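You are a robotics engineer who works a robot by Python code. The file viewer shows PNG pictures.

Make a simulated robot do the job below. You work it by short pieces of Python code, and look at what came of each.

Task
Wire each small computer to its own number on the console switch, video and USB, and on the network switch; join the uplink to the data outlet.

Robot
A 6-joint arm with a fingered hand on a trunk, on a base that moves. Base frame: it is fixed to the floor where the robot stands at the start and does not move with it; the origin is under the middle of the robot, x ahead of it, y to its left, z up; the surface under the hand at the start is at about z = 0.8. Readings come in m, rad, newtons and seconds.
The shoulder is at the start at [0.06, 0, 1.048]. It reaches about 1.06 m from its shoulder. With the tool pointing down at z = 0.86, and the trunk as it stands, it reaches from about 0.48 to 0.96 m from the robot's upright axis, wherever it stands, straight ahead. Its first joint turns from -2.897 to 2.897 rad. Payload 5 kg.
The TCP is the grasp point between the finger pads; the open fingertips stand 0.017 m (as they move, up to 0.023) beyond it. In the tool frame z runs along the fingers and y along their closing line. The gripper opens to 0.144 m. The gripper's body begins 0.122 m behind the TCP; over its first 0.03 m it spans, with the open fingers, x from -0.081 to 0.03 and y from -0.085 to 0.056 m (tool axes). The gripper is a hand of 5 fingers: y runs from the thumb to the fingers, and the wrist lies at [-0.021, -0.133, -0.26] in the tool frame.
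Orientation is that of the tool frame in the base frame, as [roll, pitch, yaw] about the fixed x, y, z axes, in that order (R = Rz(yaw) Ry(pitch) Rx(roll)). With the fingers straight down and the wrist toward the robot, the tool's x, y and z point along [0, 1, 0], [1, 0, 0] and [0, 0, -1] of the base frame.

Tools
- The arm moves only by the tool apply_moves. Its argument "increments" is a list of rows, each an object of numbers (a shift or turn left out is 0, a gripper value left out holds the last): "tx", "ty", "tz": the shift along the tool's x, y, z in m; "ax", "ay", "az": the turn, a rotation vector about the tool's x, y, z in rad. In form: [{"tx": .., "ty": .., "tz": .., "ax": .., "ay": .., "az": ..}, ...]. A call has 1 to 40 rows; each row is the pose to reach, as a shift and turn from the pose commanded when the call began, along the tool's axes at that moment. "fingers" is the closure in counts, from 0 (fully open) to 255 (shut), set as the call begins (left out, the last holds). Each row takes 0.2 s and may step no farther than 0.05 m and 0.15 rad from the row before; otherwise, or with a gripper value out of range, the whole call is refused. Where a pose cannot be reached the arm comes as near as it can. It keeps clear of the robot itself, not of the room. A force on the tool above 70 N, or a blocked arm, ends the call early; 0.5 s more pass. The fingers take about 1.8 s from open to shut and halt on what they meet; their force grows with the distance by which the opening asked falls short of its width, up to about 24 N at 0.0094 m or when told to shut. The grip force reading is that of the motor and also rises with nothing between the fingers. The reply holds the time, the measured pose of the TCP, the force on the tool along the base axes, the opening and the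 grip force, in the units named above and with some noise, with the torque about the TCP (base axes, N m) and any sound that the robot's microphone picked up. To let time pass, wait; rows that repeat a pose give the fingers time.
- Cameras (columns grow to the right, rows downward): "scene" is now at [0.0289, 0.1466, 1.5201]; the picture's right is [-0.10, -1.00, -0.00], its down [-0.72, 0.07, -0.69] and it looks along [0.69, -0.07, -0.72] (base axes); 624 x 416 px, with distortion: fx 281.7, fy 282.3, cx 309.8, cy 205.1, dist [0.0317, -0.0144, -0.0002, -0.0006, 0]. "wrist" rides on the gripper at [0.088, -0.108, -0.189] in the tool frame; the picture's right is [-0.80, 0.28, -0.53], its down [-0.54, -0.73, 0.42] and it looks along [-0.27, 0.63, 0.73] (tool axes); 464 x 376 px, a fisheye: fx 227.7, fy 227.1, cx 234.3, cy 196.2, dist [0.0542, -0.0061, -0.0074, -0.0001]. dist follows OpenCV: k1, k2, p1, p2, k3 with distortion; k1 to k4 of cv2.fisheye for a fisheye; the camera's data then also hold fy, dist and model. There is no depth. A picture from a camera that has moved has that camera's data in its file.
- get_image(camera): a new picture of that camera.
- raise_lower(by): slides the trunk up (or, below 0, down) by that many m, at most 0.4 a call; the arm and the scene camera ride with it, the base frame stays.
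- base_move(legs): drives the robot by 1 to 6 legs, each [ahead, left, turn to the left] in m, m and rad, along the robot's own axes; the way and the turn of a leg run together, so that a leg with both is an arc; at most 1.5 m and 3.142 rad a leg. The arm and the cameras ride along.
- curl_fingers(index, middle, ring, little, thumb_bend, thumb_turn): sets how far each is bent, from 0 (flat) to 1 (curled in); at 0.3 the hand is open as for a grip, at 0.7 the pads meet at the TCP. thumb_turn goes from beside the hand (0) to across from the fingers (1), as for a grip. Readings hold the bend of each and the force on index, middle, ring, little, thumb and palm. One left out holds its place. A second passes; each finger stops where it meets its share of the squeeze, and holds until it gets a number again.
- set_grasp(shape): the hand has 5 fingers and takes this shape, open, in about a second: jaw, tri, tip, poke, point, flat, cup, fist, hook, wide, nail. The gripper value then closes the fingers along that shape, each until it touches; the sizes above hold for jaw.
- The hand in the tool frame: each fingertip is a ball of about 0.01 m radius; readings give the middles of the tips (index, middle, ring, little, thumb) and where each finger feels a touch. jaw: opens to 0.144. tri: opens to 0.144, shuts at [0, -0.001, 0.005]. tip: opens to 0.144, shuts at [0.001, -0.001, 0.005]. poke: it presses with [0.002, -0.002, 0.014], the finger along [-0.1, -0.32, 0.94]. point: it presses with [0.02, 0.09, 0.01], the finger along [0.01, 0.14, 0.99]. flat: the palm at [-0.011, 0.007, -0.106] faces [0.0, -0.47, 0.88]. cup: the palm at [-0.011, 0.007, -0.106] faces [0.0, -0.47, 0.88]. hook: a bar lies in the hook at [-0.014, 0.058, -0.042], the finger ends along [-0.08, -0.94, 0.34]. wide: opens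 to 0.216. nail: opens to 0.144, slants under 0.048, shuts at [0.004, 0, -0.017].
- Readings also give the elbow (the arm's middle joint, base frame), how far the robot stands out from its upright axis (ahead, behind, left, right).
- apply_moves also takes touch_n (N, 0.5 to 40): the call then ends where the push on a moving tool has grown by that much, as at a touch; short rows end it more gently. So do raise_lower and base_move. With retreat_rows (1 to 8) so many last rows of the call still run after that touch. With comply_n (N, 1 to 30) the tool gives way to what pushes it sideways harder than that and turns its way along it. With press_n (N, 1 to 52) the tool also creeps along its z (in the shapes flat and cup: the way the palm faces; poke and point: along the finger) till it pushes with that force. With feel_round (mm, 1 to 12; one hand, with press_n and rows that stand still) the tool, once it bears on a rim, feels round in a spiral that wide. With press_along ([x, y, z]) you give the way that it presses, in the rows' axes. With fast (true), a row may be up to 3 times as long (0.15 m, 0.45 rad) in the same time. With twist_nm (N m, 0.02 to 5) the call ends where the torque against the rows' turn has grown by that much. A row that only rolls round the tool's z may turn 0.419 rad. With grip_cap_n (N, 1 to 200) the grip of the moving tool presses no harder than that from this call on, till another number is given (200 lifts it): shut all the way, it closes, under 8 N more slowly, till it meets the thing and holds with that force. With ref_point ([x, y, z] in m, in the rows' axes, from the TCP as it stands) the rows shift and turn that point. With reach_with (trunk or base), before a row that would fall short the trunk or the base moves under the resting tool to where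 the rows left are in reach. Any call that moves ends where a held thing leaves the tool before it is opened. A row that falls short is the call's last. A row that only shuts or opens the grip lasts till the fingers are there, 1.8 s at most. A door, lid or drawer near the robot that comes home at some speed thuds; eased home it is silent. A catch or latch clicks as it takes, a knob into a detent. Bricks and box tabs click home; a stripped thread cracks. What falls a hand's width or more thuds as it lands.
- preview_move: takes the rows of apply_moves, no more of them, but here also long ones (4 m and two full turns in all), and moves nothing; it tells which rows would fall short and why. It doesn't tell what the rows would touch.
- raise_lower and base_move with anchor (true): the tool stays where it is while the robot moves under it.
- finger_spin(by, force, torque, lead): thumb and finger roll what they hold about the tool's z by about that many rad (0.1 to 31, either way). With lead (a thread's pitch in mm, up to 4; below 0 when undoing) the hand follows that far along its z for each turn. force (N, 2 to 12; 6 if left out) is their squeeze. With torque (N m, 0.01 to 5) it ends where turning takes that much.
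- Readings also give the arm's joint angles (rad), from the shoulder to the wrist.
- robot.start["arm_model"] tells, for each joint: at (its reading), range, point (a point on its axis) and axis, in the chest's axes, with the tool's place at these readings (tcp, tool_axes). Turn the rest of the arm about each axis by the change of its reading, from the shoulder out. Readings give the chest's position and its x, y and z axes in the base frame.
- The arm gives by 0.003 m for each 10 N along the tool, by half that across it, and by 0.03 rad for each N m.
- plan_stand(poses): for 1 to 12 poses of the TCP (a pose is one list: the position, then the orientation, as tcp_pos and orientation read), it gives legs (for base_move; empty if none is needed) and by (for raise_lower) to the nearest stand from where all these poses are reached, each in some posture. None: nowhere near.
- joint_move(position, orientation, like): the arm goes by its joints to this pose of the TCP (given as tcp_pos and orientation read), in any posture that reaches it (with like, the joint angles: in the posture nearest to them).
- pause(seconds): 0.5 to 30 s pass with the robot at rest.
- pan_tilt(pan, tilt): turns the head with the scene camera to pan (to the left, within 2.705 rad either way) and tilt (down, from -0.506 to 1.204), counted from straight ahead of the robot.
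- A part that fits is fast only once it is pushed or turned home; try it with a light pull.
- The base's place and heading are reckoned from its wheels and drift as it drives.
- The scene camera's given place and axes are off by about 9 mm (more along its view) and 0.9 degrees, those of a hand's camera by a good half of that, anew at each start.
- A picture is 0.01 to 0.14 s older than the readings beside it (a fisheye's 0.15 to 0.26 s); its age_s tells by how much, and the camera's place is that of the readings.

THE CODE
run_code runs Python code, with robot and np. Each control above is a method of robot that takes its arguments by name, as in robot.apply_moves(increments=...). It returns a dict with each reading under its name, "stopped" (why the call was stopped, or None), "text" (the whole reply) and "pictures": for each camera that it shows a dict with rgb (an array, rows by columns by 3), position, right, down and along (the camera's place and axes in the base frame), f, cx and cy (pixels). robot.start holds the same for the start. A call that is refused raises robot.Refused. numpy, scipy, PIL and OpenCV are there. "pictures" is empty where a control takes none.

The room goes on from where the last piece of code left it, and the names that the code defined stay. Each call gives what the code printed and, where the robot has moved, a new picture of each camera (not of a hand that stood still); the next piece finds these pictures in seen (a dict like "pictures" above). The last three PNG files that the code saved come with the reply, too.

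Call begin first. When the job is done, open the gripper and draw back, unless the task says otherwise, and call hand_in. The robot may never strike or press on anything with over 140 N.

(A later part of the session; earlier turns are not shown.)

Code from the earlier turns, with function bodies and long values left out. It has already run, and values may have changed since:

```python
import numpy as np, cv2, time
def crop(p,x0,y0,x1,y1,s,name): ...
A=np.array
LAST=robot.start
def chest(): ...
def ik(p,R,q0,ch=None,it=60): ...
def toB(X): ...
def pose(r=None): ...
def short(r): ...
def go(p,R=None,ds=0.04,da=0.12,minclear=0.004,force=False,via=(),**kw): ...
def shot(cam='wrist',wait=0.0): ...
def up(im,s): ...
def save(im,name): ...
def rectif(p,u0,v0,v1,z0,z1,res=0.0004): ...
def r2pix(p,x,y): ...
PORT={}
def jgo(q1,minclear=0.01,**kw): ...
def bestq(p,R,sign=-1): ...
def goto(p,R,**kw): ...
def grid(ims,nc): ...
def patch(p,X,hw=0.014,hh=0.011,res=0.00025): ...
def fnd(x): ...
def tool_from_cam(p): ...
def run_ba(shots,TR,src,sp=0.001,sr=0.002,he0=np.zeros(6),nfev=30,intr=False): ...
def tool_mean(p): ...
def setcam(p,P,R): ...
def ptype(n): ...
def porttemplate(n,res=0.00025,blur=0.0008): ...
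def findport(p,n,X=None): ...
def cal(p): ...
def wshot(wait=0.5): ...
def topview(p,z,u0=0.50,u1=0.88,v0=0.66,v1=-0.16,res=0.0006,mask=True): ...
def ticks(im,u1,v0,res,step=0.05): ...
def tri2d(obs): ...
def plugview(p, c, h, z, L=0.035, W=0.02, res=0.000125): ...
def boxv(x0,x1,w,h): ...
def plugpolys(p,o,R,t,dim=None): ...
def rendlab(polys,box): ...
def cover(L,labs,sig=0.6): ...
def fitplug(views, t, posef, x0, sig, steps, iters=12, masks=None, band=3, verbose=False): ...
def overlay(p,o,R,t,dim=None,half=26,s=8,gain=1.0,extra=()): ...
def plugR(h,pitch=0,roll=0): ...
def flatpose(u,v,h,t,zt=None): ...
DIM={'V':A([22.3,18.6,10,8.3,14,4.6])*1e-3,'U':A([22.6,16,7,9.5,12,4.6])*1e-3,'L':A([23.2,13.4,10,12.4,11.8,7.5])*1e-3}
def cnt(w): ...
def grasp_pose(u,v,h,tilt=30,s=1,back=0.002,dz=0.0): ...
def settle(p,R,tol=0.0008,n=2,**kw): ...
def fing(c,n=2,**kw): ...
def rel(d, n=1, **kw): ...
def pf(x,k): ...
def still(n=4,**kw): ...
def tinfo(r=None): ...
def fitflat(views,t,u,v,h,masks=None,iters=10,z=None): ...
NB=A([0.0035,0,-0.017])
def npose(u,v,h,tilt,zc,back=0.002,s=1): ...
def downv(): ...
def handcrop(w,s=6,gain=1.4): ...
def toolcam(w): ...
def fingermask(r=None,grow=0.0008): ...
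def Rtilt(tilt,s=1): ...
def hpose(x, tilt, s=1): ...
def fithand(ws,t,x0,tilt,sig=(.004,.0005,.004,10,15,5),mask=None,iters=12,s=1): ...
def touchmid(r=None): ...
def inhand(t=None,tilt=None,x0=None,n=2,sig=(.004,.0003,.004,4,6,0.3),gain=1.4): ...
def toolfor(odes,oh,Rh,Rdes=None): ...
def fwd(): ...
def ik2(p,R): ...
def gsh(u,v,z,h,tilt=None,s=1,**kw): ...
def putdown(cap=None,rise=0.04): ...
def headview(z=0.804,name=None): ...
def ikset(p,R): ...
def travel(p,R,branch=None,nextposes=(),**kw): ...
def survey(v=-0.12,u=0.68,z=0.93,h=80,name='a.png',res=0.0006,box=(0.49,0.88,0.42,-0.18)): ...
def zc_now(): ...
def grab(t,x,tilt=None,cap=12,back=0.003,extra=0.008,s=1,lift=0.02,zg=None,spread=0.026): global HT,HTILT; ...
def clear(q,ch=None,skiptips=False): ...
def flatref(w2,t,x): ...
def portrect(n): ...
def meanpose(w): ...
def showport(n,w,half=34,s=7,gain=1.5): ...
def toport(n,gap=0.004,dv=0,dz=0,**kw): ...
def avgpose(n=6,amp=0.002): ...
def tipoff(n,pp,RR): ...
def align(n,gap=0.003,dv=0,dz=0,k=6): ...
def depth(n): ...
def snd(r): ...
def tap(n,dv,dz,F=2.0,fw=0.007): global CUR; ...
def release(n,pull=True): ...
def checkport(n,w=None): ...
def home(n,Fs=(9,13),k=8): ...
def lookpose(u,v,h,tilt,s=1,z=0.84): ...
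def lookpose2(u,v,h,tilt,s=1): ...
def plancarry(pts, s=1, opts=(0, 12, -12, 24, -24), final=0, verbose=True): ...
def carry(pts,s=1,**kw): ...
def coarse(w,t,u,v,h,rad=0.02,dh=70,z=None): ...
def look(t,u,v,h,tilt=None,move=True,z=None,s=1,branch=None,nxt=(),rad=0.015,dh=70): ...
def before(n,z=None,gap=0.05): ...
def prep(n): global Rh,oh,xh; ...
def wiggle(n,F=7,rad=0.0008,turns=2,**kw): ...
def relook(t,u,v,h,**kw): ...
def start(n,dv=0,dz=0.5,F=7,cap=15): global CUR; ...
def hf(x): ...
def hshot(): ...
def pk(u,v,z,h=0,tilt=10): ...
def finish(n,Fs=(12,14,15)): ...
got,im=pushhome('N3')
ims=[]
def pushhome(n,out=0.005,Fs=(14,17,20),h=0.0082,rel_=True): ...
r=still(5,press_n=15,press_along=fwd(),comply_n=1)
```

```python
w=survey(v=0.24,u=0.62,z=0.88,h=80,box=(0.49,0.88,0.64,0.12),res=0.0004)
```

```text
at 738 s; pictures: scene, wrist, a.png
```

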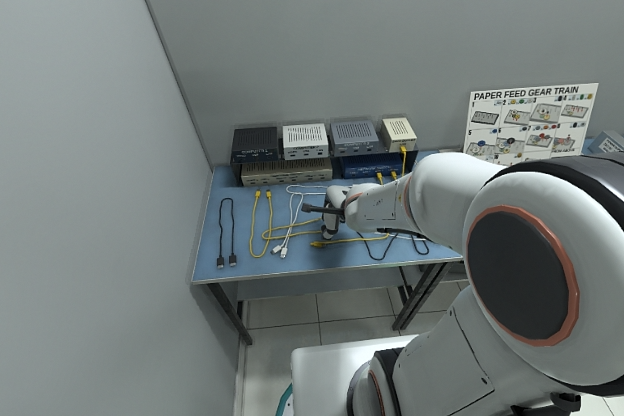

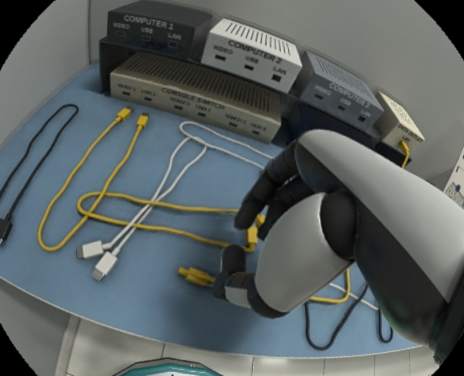

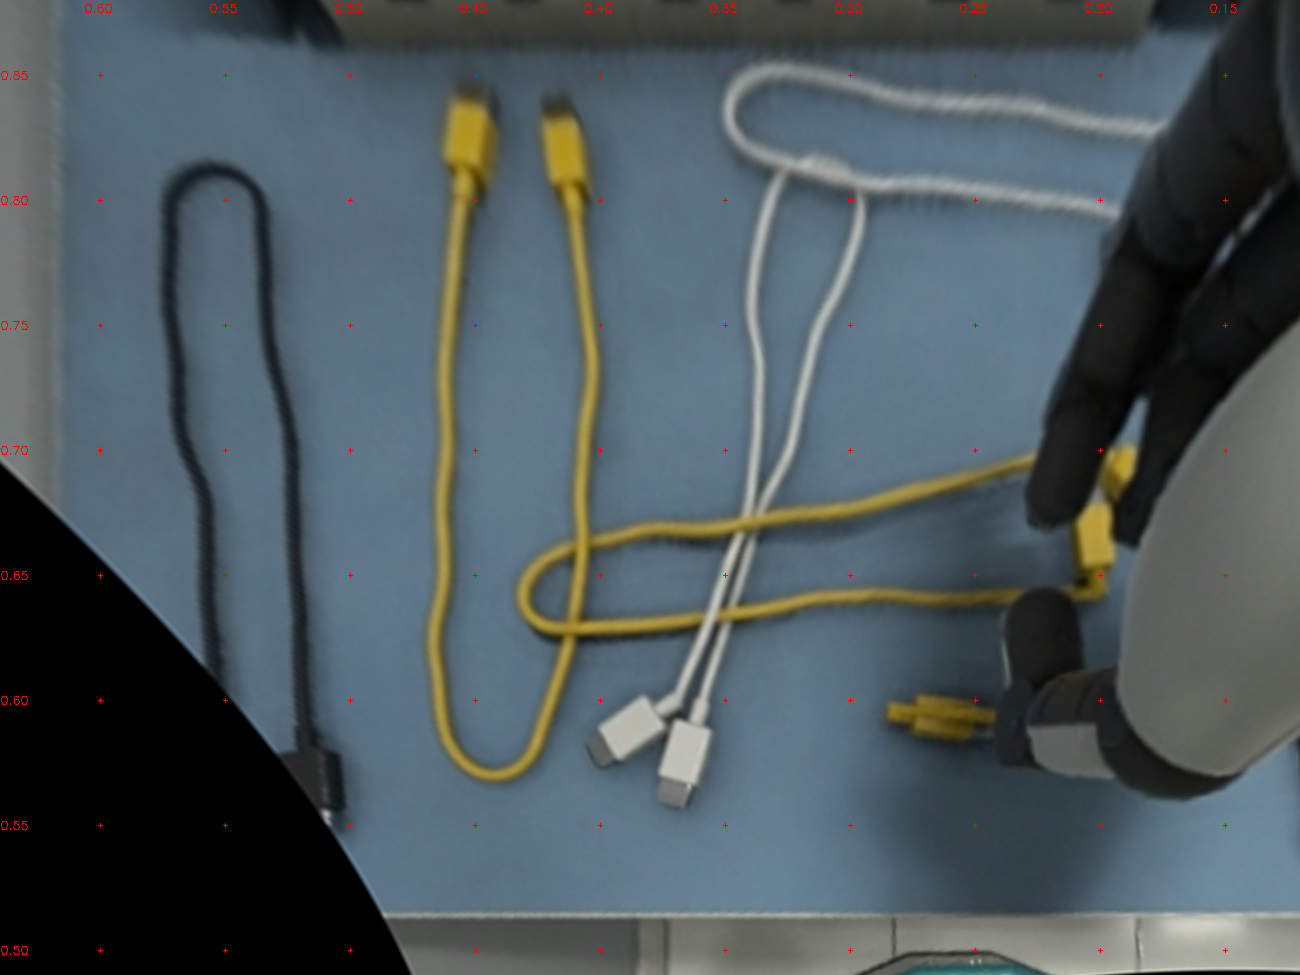

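```python
def pinchcord(u,v,h,tilt=10,s=1,op=0.016,cap=6,zmin=0.808,nxt=(),branch=None):
    global HTILT,HT
    HTILT=tilt;HT='U'
    p,R=npose(u,v,h,tilt,0.84,back=0,s=s)
    travel(p,R,nextposes=[npose(u,v,h,tilt,0.812,back=0,s=s)]+list(nxt),branch=branch,fingers=cnt(op),grip_cap_n=200);still(3);settle(p,R)
    r=rel([0,0,-(zc_now()-zmin)],n=12,touch_n=2.5);r=still(3,press_n=2,press_along=downv());print('down zc %.4f'%zc_now(),tinfo())
    w1=wshot();r=still(7,fingers=255,grip_cap_n=cap);print('shut',short(r),tinfo());w2=wshot()
    return np.hstack([handcrop(w1,4),handcrop(w2,4)])
def drag(pts,s=1):
    for u,v,z,h in pts:
        r=gsh(u,v,z,h,s=s,ds=0.012,da=0.06,minclear=-0.006);print(short(r)[:75],r['finger forces'][0],snd(r))
        if r['stopped']: print(r['text'][-200:]);return False
    return True
def letgo(op=0.02,rise=0.04): fing(cnt(op),n=4,grip_cap_n=200);rel([0,0,rise],n=3)
im=pinchcord(0.593,0.20,95,tilt=5,nxt=[npose(0.615,0.12,100,5,0.82)])
drag([(0.597,0.195,0.817,95),(0.615,0.115,0.817,100)])
letgo();w=wshot();save(im,'a.png')
```

```text
Traceback (most recent call last):
  File "code90", line 16, in <module>
    im=pinchcord(0.593,0.20,95,tilt=5,nxt=[npose(0.615,0.12,100,5,0.82)])
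  File "code90", line 6, in pinchcord
    travel(p,R,nextposes=[npose(u,v,h,tilt,0.812,back=0,s=s)]+list(nxt),branch=branch,fingers=cnt(op),grip_cap_n=200);still(3);settle(p,R)
    ~~~~~~^^^^^^^^^^^^^^^^^^^^^^^^^^^^^^^^^^^^^^^^^^^^^^^^^^^^^^^^^^^^^^^^^^^^^^^^^^^^^^^^^^^^^^^^^^^^^^^^^^^^^^^^^^^
  File "code42", line 34, in travel
    if not cands: raise RuntimeError('no way')
                  ^^^^^^^^^^^^^^^^^^^^^^^^^^^^
RuntimeError: no way
at 738 s; pictures: none, as the robot has not moved
```

```python
c0,Rc=chest()
def feas(p,R,dz=0):
    ch=(c0+[0,0,dz],Rc);out=[]
    for s in [[0,0.5,0,1.8,a,b,c] for a,b,c in [(2,-1,0),(0,-1,0),(-2,-1,0),(2.5,-2,0),(-2.5,-2,0),(-1.3,1.2,2.5),(1,1.2,-2.5),(0,1,0),(-1,2,1),(1,2,-1)]]:
        q,e=ik(p,R,s,ch,it=35)
        if e<1e-3 and abs(q[0])<1.6: out.append(q)
    return ''.join(sorted({'-' if q[5]<0 else '+' for q in out}))
hs_=list(range(-180,180,20));print('                 ',' '.join('%4d'%h for h in hs_))
for dz in (0,0.12,-0.15):
    for u,v in [(0.56,0.2),(0.60,0.2),(0.60,0.35)]:
        print('%5.2f %.2f %5.2f '%(dz,u,v),' '.join('%4s'%feas(*npose(u,v,h,15,0.815),dz) for h in hs_))
```

```text
-180 -160 -140 -120 -100  -80  -60  -40  -20    0   20   40   60   80  100  120  140  160
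 0.00 0.56  0.20    +-   +-   +-    -    -   +-    +    +   +-   +-                            +-   +-   +-
 0.00 0.60  0.20    +-   +-   +-    -   +-   +-    +    +   +-   +-   +-                  +-   +-   +-   +-
 0.00 0.60  0.35    +-   +-   +-   +-    -   +-   +-    +    +   +-   +-   +-   +-    -   +-   +-   +-   +-
 0.12 0.56  0.20    +-   +-   +-   +-    -         +    +   +-    -    -                  +-   +-   +-   +-
 0.12 0.60  0.20    +-   +-   +-    -    -    +    +    +   +-   +-    -    -        +-   +-   +-   +-   +-
 0.12 0.60  0.35    +-   +-   +-   +-    -    -   +-    +    +   +-   +-    -    -    -   +-   +-   +-   +-
-0.15 0.56  0.20    +-   +-   +-    -   +-   +-   +-    +    +   +-   +-                  +-   +-   +-   +-
-0.15 0.60  0.20    +-   +-   +-    -   +-   +-   +-    +    +   +-   +-   +-   +-   +-   +-   +-   +-   +-
-0.15 0.60  0.35    +-   +-   +-    -   +-   +-   +-   +-    +    +   +-   +-   +-   +-   +-   +-   +-   +-
at 738 s; pictures: none, as the robot has not moved
```

```python
im=pinchcord(0.593,0.20,110,tilt=20,op=0.022,nxt=[npose(0.62,0.115,110,20,0.82)])
drag([(0.597,0.195,0.818,110),(0.62,0.115,0.818,110)])
letgo();w=wshot();save(im,'a.png')
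```

```text
down zc 0.8124 ff[0.0, 0.0, 0.0, 0.1, 1.7, 0.1] tipI[0.0035, 0.0226, -0.0157] tipT[0.0026, -0.0223, -0.0181] touchINone touchT[-0.003, -0.0165, -0.0071]
shut B[0.5928 0.2011 0.795 ] F[-0.2 -0.9  2.5] w0.0001 ff6.8 st=None  ff[0.9, 0.0, 0.0, 0.1, 1.7, 0.1] tipI[0.0065, 0.0083, -0.0156] tipT[0.0026, -0.0129, -0.0179] touchI[-0.001, -0.0002, -0.0054] touchT[-0.0033, -0.0084, -0.0065]
B[0.5946 0.1973 0.7989] F[ 0.6 -0.9 -0.3] w0.0001 ff2.9 st=None  0.1 []
B[0.6196 0.1172 0.8006] F[ 0.2  0.7 -0.1] w0.0001 ff2.3 st=None  0.1 []
at 754 s; pictures: scene, wrist, a.png
```

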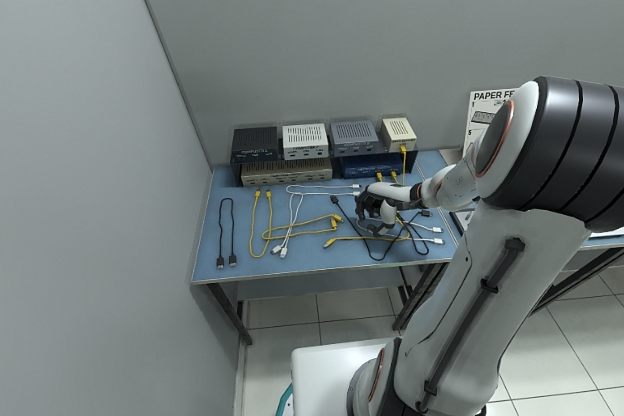

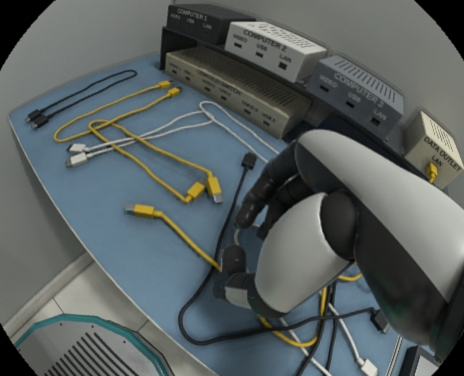

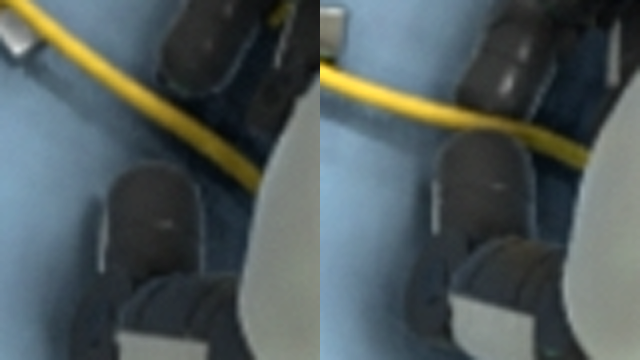

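```python
im=pinchcord(0.616,0.357,168,tilt=8,op=0.026,cap=10,nxt=[npose(0.53,0.38,170,8,0.86),npose(0.52,0.42,175,8,1.05)]);save(im,'a.png')
```

```text
down zc 0.8109 ff[0.0, 0.0, 0.0, 0.1, 0.0, 0.0] tipI[0.0029, 0.0228, -0.016] tipT[0.0029, -0.0238, -0.0179] touchINone touchTNone
shut B[0.6155 0.3581 0.7936] F[-0.9 -0.7  0.8] w0.0000 ff4.5 st=None  ff[0.0, 0.0, 0.0, 0.0, 0.5, 0.0] tipI[0.006, 0.0068, -0.0149] tipT[0.0037, -0.0119, -0.0176] touchINone touchT[-0.0016, -0.0031, -0.0071]
at 767 s; pictures: scene, wrist, a.png
```

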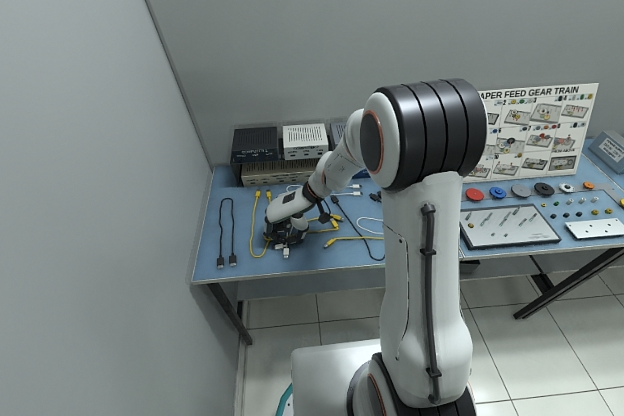

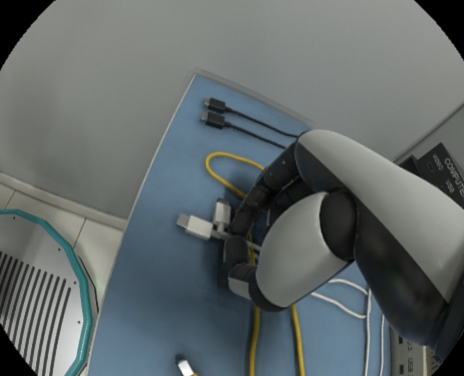

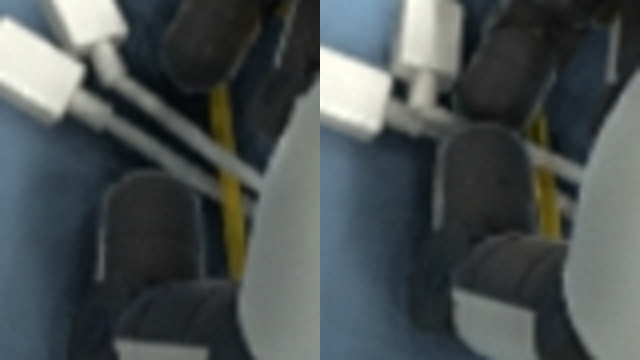

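```python
r=still(5,fingers=255,grip_cap_n=16);print(short(r),tinfo())
drag([(0.605,0.359,0.817,168)]);w1=wshot()
drag([(0.575,0.365,0.825,170)]);w2=wshot()
save(np.hstack([up(w['rgb'][150:330,150:330],3) for w in (w1,w2)]),'a.png')
```

```text
B[0.6156 0.3582 0.7936] F[-0.5  0.5  1.3] w0.0000 ff6.9 st=None  ff[0.1, 0.1, 0.1, 0.0, 0.4, 0.0] tipI[0.0058, 0.0072, -0.0148] tipT[0.0037, -0.0119, -0.0176] touchINone touchT[-0.0019, -0.0031, -0.0073]
B[0.6067 0.3599 0.8007] F[ 0.7  0.6 -0.1] w0.0000 ff6.9 st=None  0.0 []
B[0.575  0.366  0.8078] F[-1.3  0.5 -0.9] w0.0000 ff7.3 st=None  0.1 []
at 771 s; pictures: scene, wrist, a.png
```

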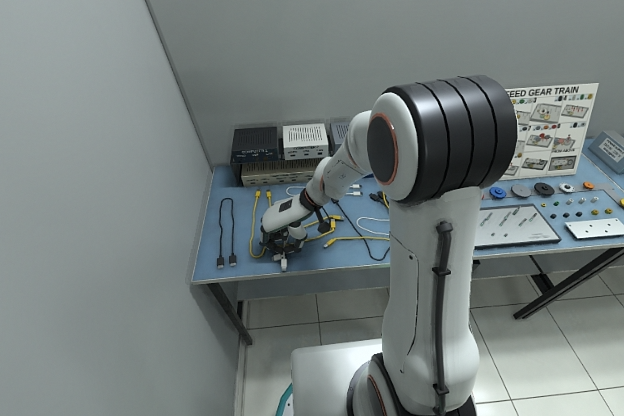

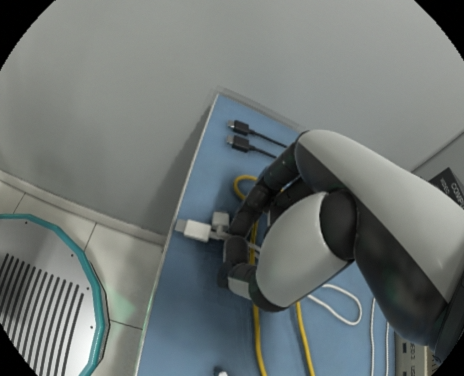

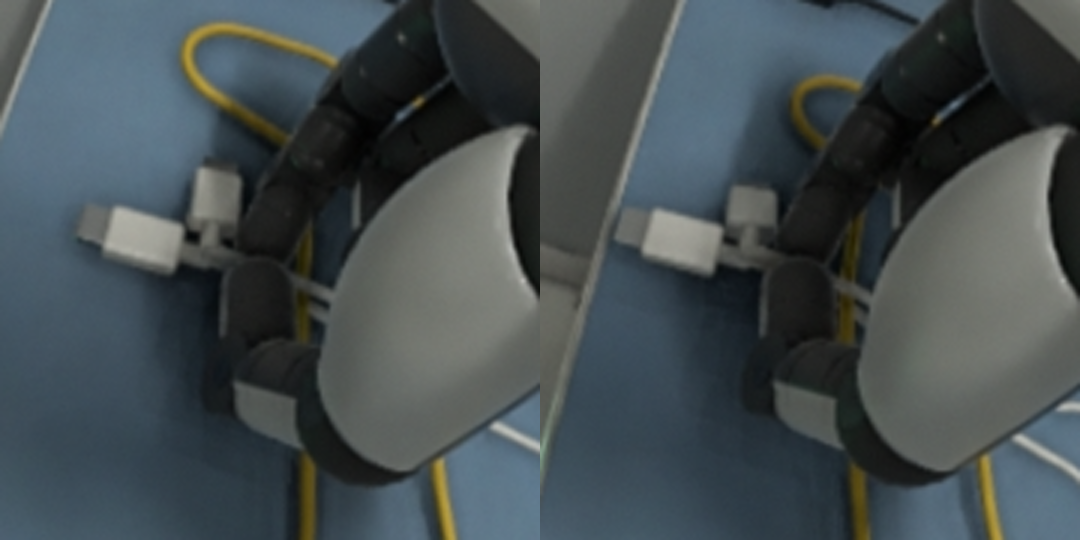

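```python
ims=[];ims2=[]
for z in (0.88,0.95,1.02,1.09):
    if not drag([(0.57,0.37,z,170)]):break
    still(2);ims.append(up(shot('scene')['rgb'][110:290,200:380],2));ims2.append(up(wshot()['rgb'][136:376,110:350],1.5))
save(np.vstack([np.hstack(ims),np.hstack(ims2)]),'a.png')
```

```text
B[0.5697 0.3682 0.8618] F[ 0.2 -0.  -1. ] w0.0000 ff7.3 st=None  0.0 []
B[0.5734 0.3692 0.9341] F[-0.1  0.4  0.2] w0.0000 ff7.2 st=None  0.0 []
B[0.5714 0.3696 1.0026] F[-0.3 -0.3 -0.4] w0.0000 ff7.9 st=None  0.0 []
B[0.5685 0.3718 1.0717] F[ 1.2  0.  -0.2] w0.0000 ff13.1 st=None  0.0 []
at 782 s; pictures: scene, wrist, a.png
```

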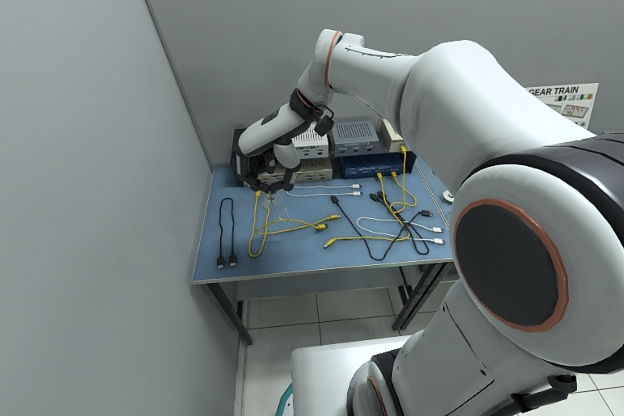

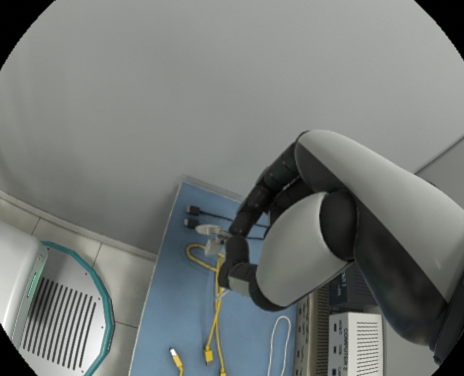

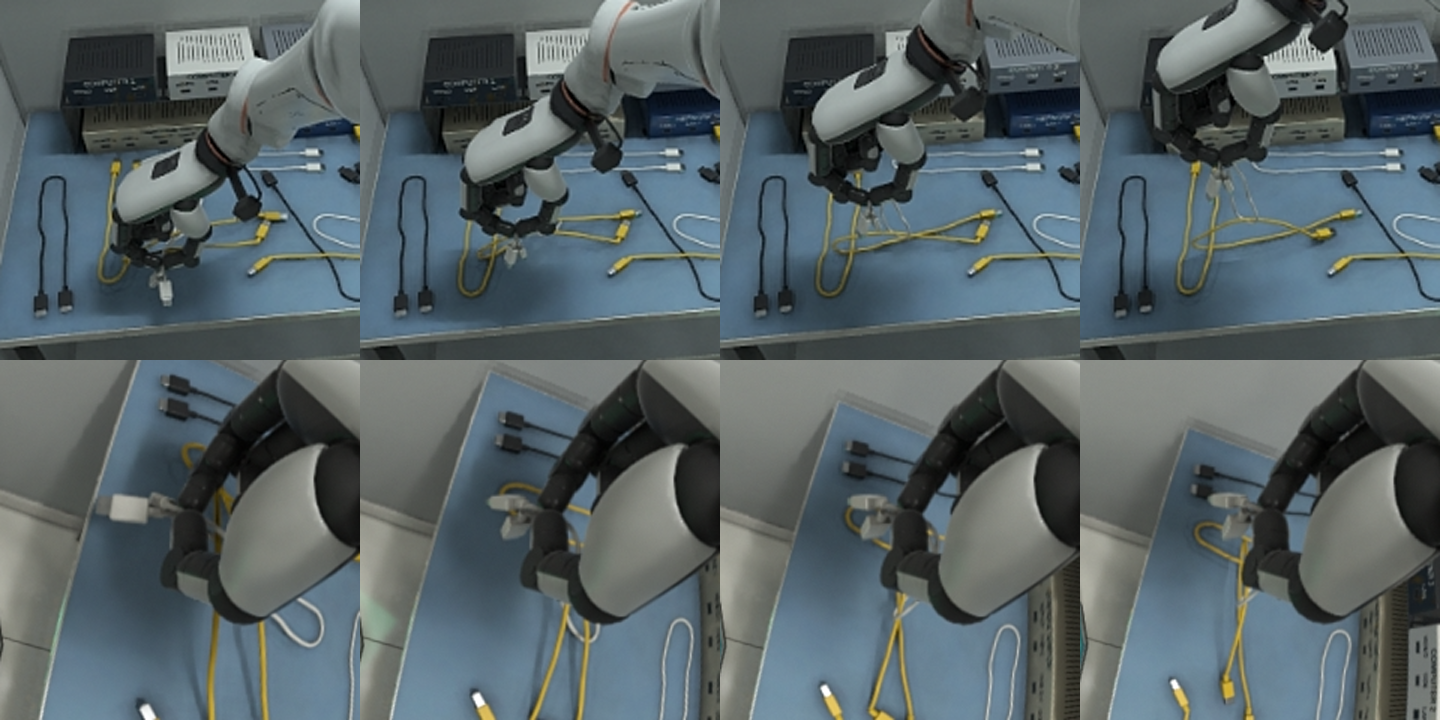

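```python
ims=[];ims2=[]
for pt in [(0.58,0.29,1.085,165),(0.59,0.21,1.09,160),(0.60,0.13,1.10,155),(0.60,0.08,1.13,150)]:
    if not drag([pt]):break
    still(2);ims.append(up(shot('scene')['rgb'][110:290,230:410],2));ims2.append(up(wshot()['rgb'][136:376,110:350],1.5))
save(np.vstack([np.hstack(ims),np.hstack(ims2)]),'a.png')
```

```text
B[0.5826 0.2878 1.0679] F[ 0.6 -0.3 -0.4] w0.0000 ff7.5 st=None  0.0 []
B[0.5902 0.2095 1.0728] F[-0.2  0.6 -1.2] w0.0000 ff7.0 st=None  0.0 []
B[0.6015 0.1283 1.0817] F[ 0.2 -0.3 -0.8] w0.0000 ff7.8 st=None  0.0 []
B[0.6015 0.0809 1.1111] F[ 0.8 -0.2 -0.2] w0.0000 ff16.2 st=None  0.0 []
at 795 s; pictures: scene, wrist, a.png
```

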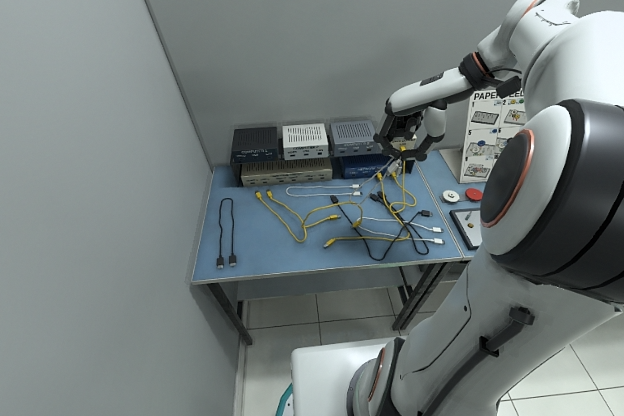

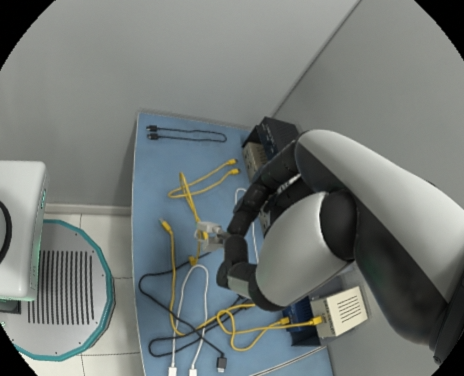

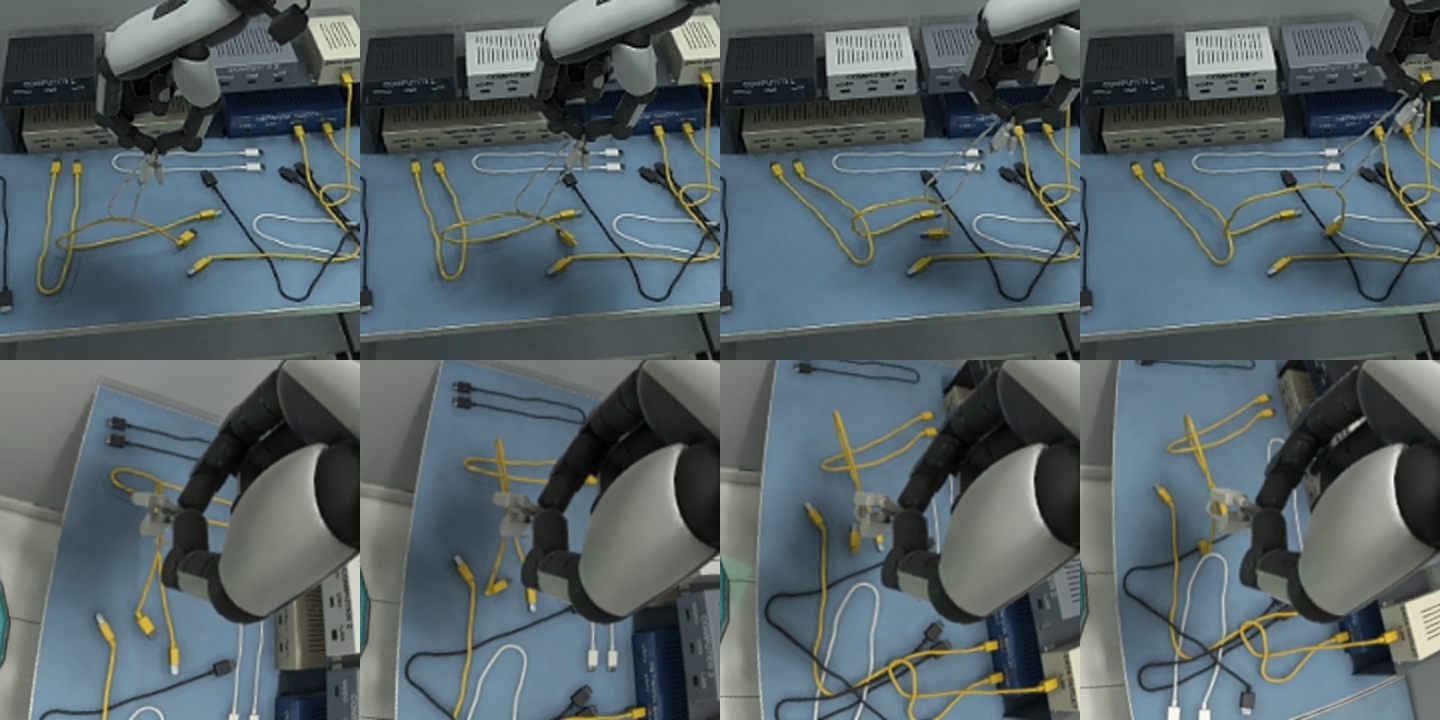

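```python
ims=[];ims2=[]
for pt in [(0.60,0.06,1.05,150),(0.60,0.0,0.98,150),(0.59,-0.04,0.92,150),(0.59,-0.09,0.91,150)]:
    if not drag([pt]):break
    still(2);ims.append(up(shot('scene')['rgb'][170:280,290:400],3.27));ims2.append(up(wshot()['rgb'][100:300,60:260],1.8))
save(np.vstack([np.hstack(ims),np.hstack(ims2)]),'a.png')
```

```text
B[0.5987 0.0585 1.0338] F[-0.2 -0.3 -1.2] w0.0000 ff7.2 st=None  0.0 []
B[0.5999 0.0004 0.961 ] F[-0.6 -0.3 -0.1] w0.0000 ff7.0 st=None  0.1 []
B[ 0.5942 -0.0413  0.9021] F[ 0.5 -0.1  0.4] w0.0000 ff6.8 st=None  0.0 []
B[ 0.5898 -0.0916  0.8935] F[-0.4  0.2 -0.3] w0.0000 ff7.2 st=None  0.1 []
at 809 s; pictures: scene, wrist, a.png
```

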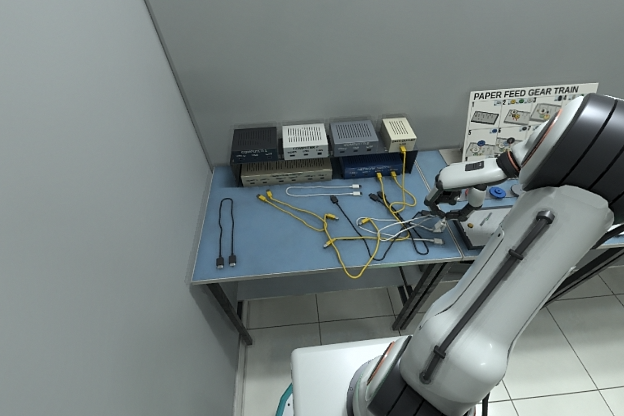

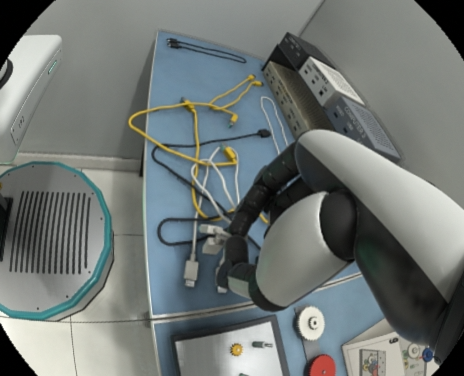

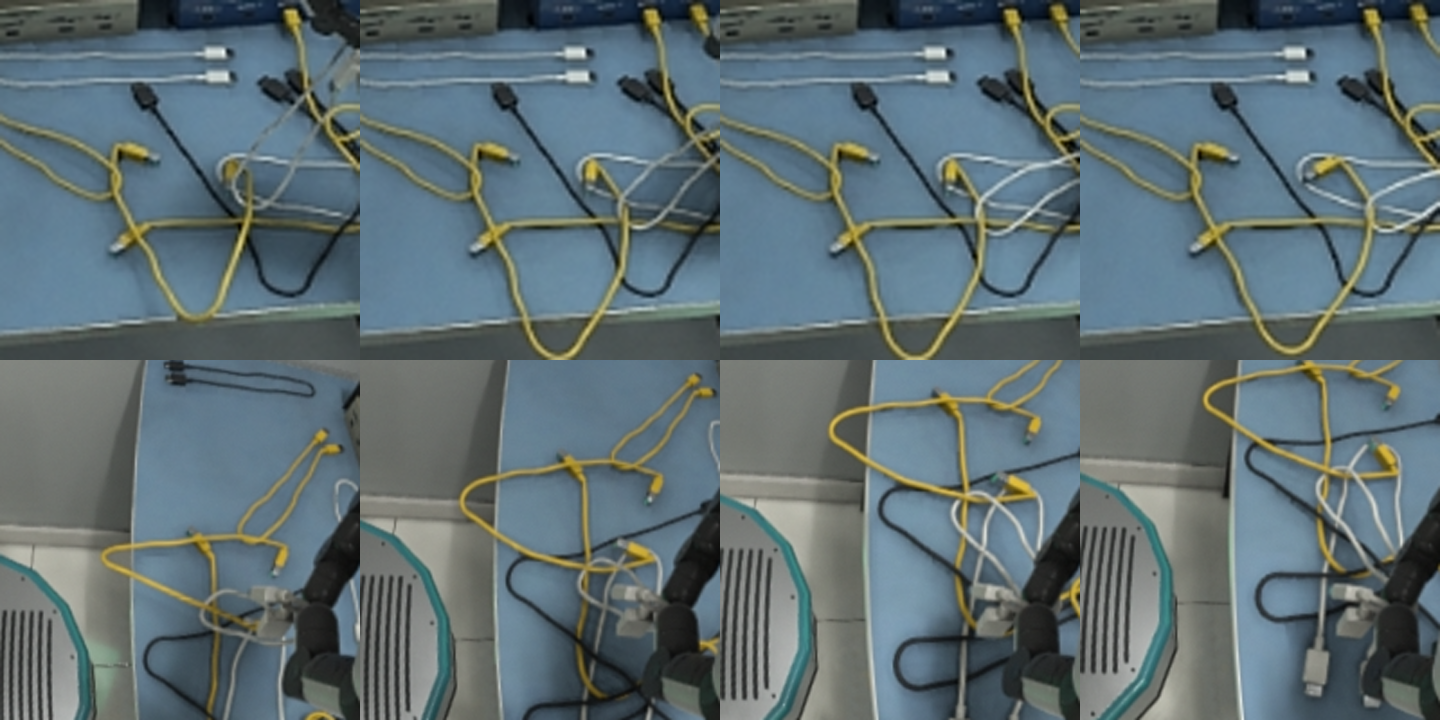

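```python
w=wshot();crop(w,120,60,280,240,6,'a.png');hc=hshot();crop(hc,250,175,450,290,6,'b.png')
```

```text
at 814 s; pictures: scene, wrist, a.png, b.png
```

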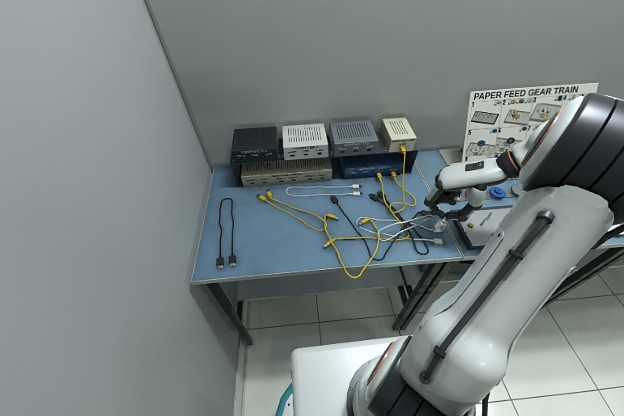

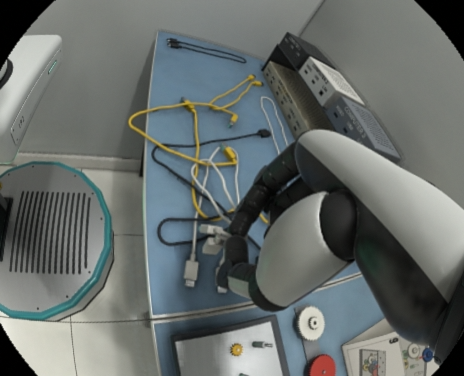

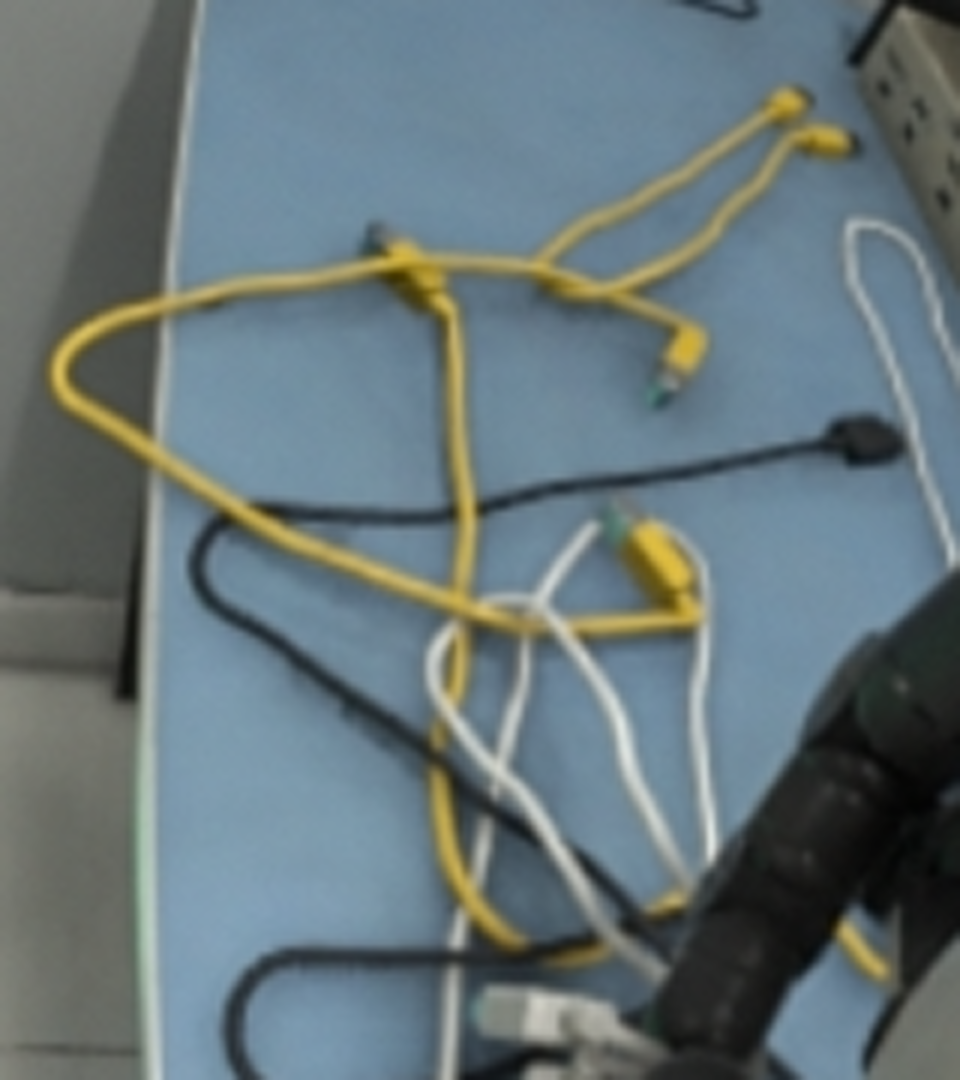

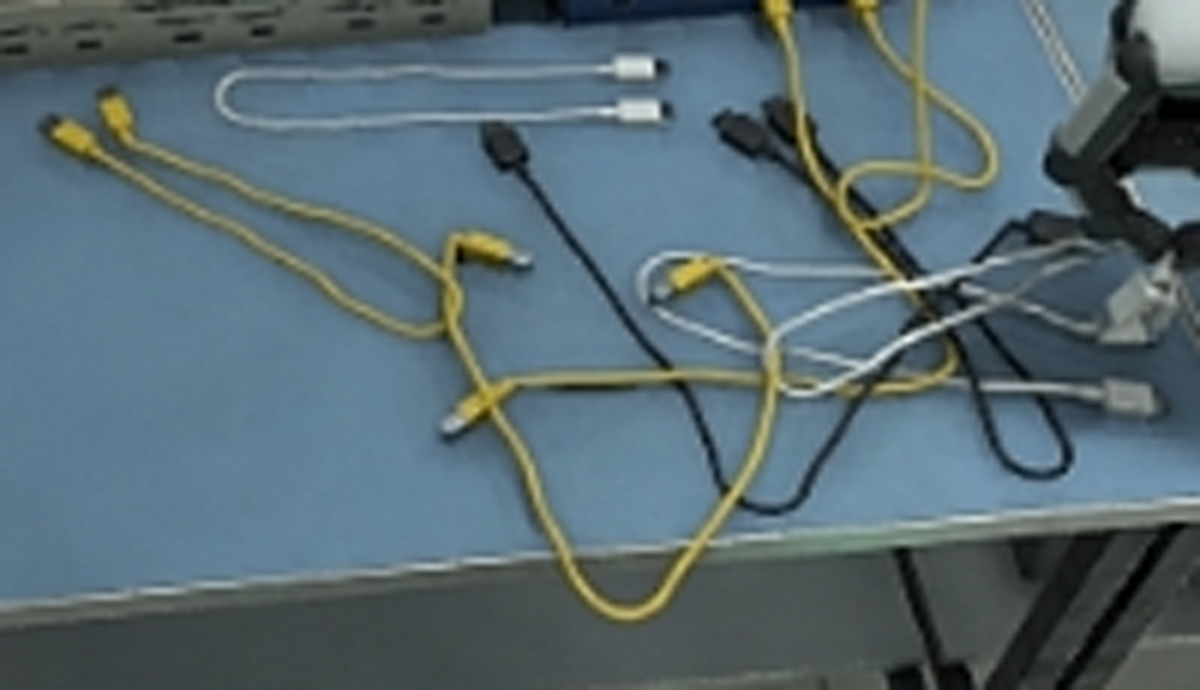

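```python
ims=[]
for pt in [(0.63,0.0,1.0,135),(0.70,0.07,1.03,120),(0.77,0.11,1.03,110),(0.81,0.16,1.05,100)]:
    if not drag([pt]):break
    still(2);ims.append(up(shot('scene')['rgb'][140:290,270:420],2.4))
save(np.hstack(ims),'a.png')
```

```text
B[0.6296 0.0008 0.9809] F[-0.1  0.2 -1.1] w0.0000 ff7.8 st=None  0.0 []
B[0.7011 0.0702 1.0163] F[0.1 0.2 0.8] w0.0000 ff7.0 st=None  0.1 []
B[0.769  0.1078 1.0114] F[-0.3 -0.2 -0.8] w0.0000 ff7.1 st=None  0.0 []
B[0.8107 0.159  1.0316] F[-0.2  0.5 -0.1] w0.0000 ff7.2 st=None  0.0 []
at 829 s; pictures: scene, wrist, a.png
```

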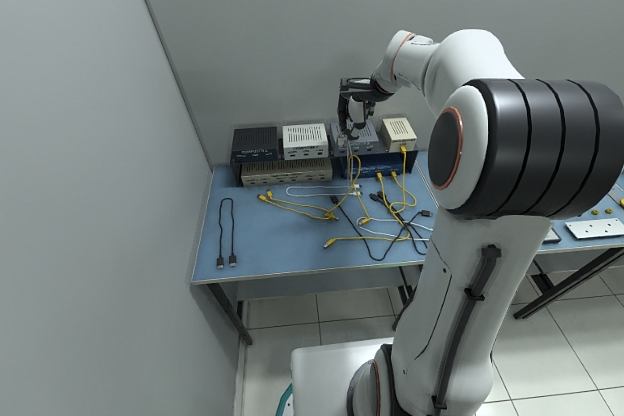

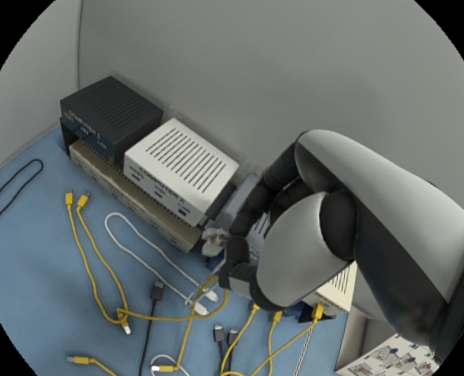

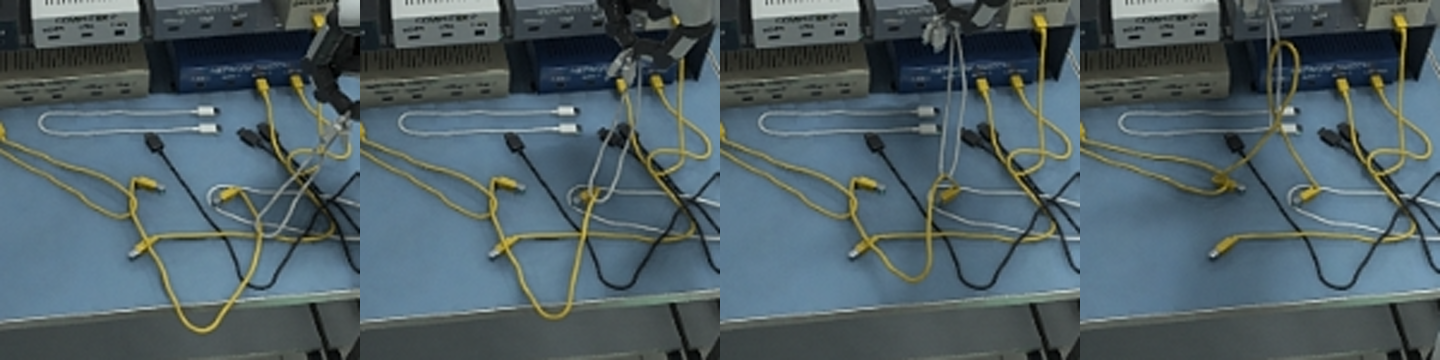

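```python
ims=[]
for pt in [(0.76,0.11,1.03,110),(0.70,0.07,1.02,120),(0.64,0.0,0.99,135),(0.61,-0.05,0.93,145)]:
    if not drag([pt]):break
    still(2);ims.append(up(shot('scene')['rgb'][140:290,270:420],2.4))
save(np.hstack(ims),'a.png');w=wshot();crop(w,100,60,280,240,5,'b.png')
```

```text
B[0.7583 0.1109 1.0122] F[ 0.1  0.5 -0.5] w0.0000 ff7.2 st=None  0.0 []
B[0.702  0.0669 1.0022] F[ 0.4 -0.2 -0.3] w0.0000 ff7.7 st=None  0.0 []
B[ 0.6408 -0.0013  0.9735] F[ 0.1  0.  -0.5] w0.0000 ff7.4 st=None  0.0 []
B[ 0.6107 -0.0496  0.9121] F[-0.2 -0.1 -0.4] w0.0000 ff6.8 st=None  0.0 []
at 840 s; pictures: scene, wrist, a.png, b.png
```

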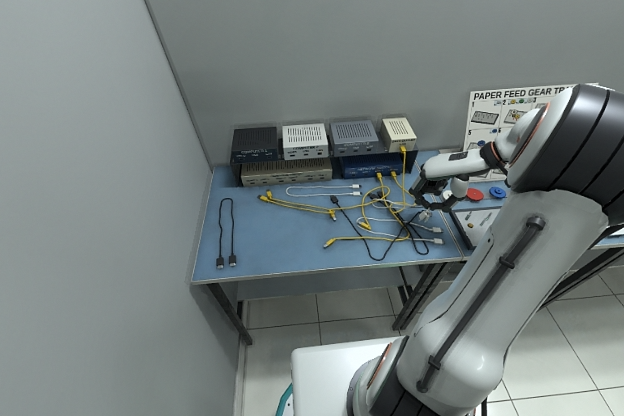

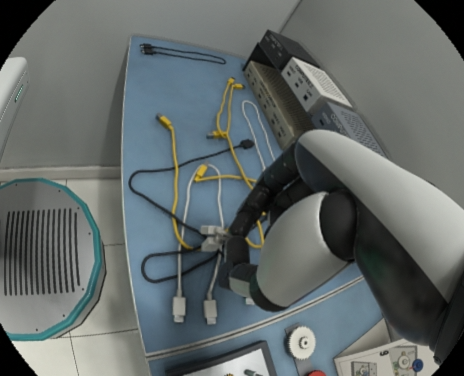

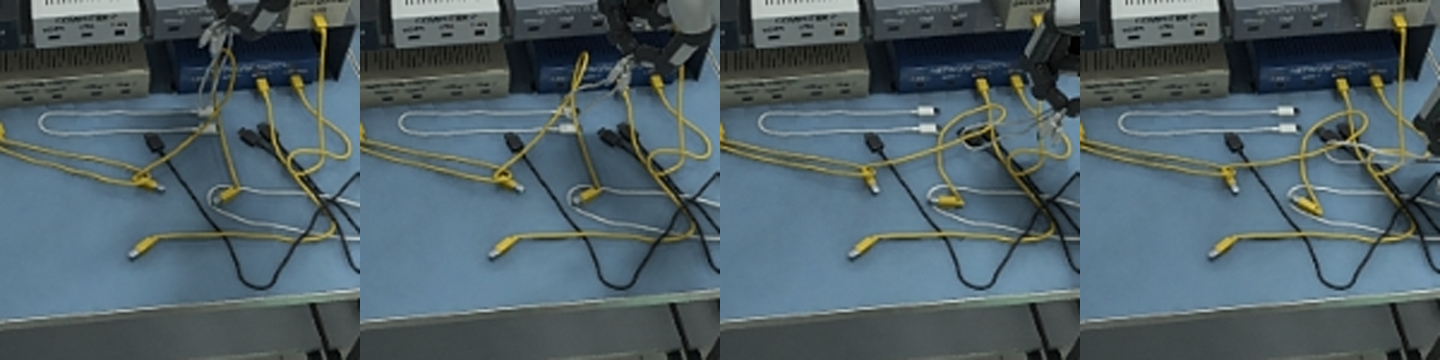

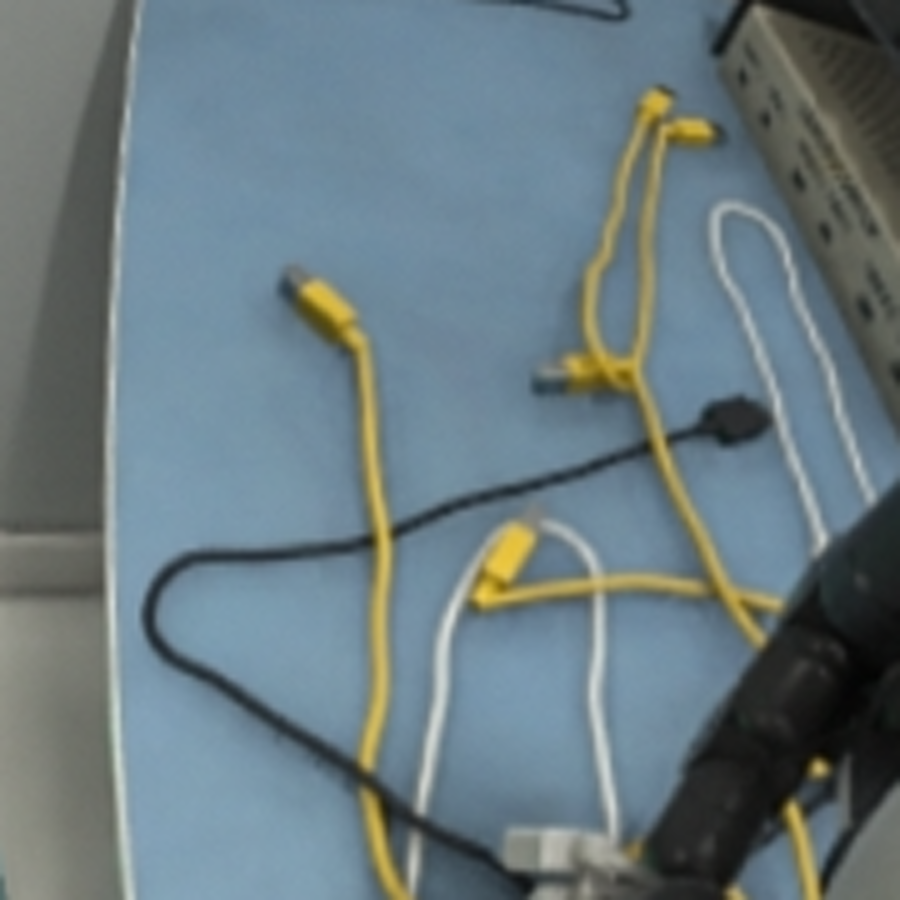

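```python
ims=[]
for pt in [(0.57,0.06,0.93,145),(0.56,0.19,0.92,145),(0.56,0.32,0.90,140),(0.57,0.44,0.87,130)]:
    if not drag([pt]):break
    still(2);ims.append(up(shot('scene')['rgb'][150:290,240:420],2))
save(np.hstack(ims),'a.png')
```

```text
B[0.5728 0.059  0.9136] F[ 1.1 -0.1 -0.1] w0.0000 ff6.2 st=None  0.1 []
B[0.5595 0.1912 0.9007] F[0.  0.9 0.1] w0.0000 ff7.2 st=None  0.0 []
B[0.5617 0.3175 0.8837] F[ 0.2 -0.8 -0.4] w0.0000 ff7.5 st=None  0.1 []
B[0.5704 0.4395 0.853 ] F[0.1 0.  1.2] w0.0000 ff7.2 st=None  0.0 []
at 854 s; pictures: scene, wrist, a.png
```

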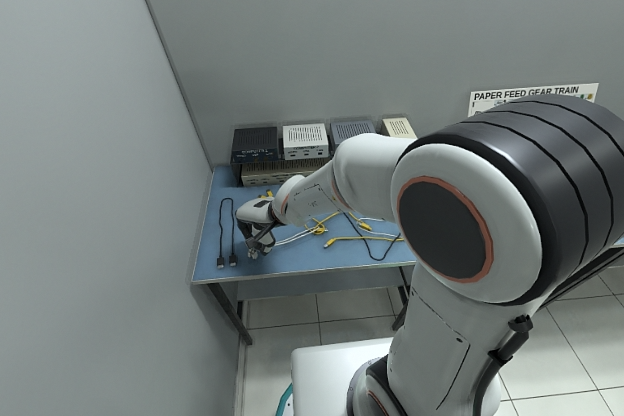

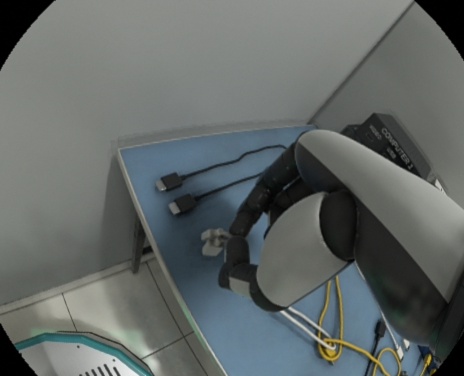

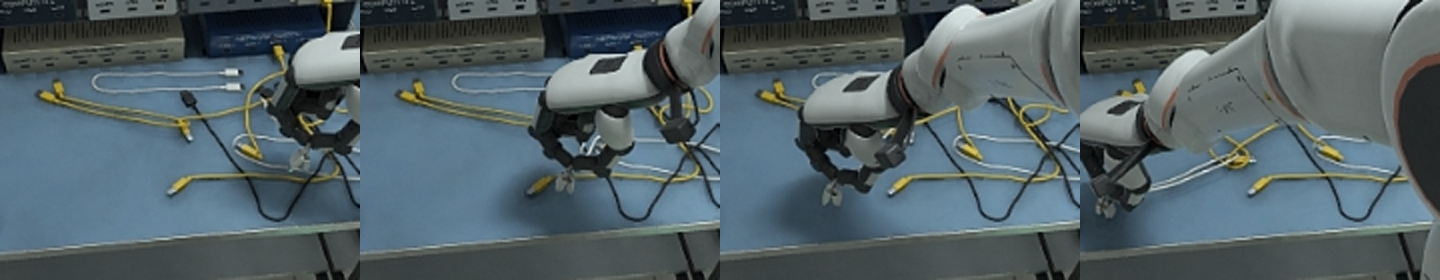

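```python
w=wshot();crop(w,270,280,430,376,7,'a.png');hc=hshot();crop(hc,270,185,400,260,8,'b.png')
```

```text
at 854 s; pictures: scene, wrist, a.png, b.png
```

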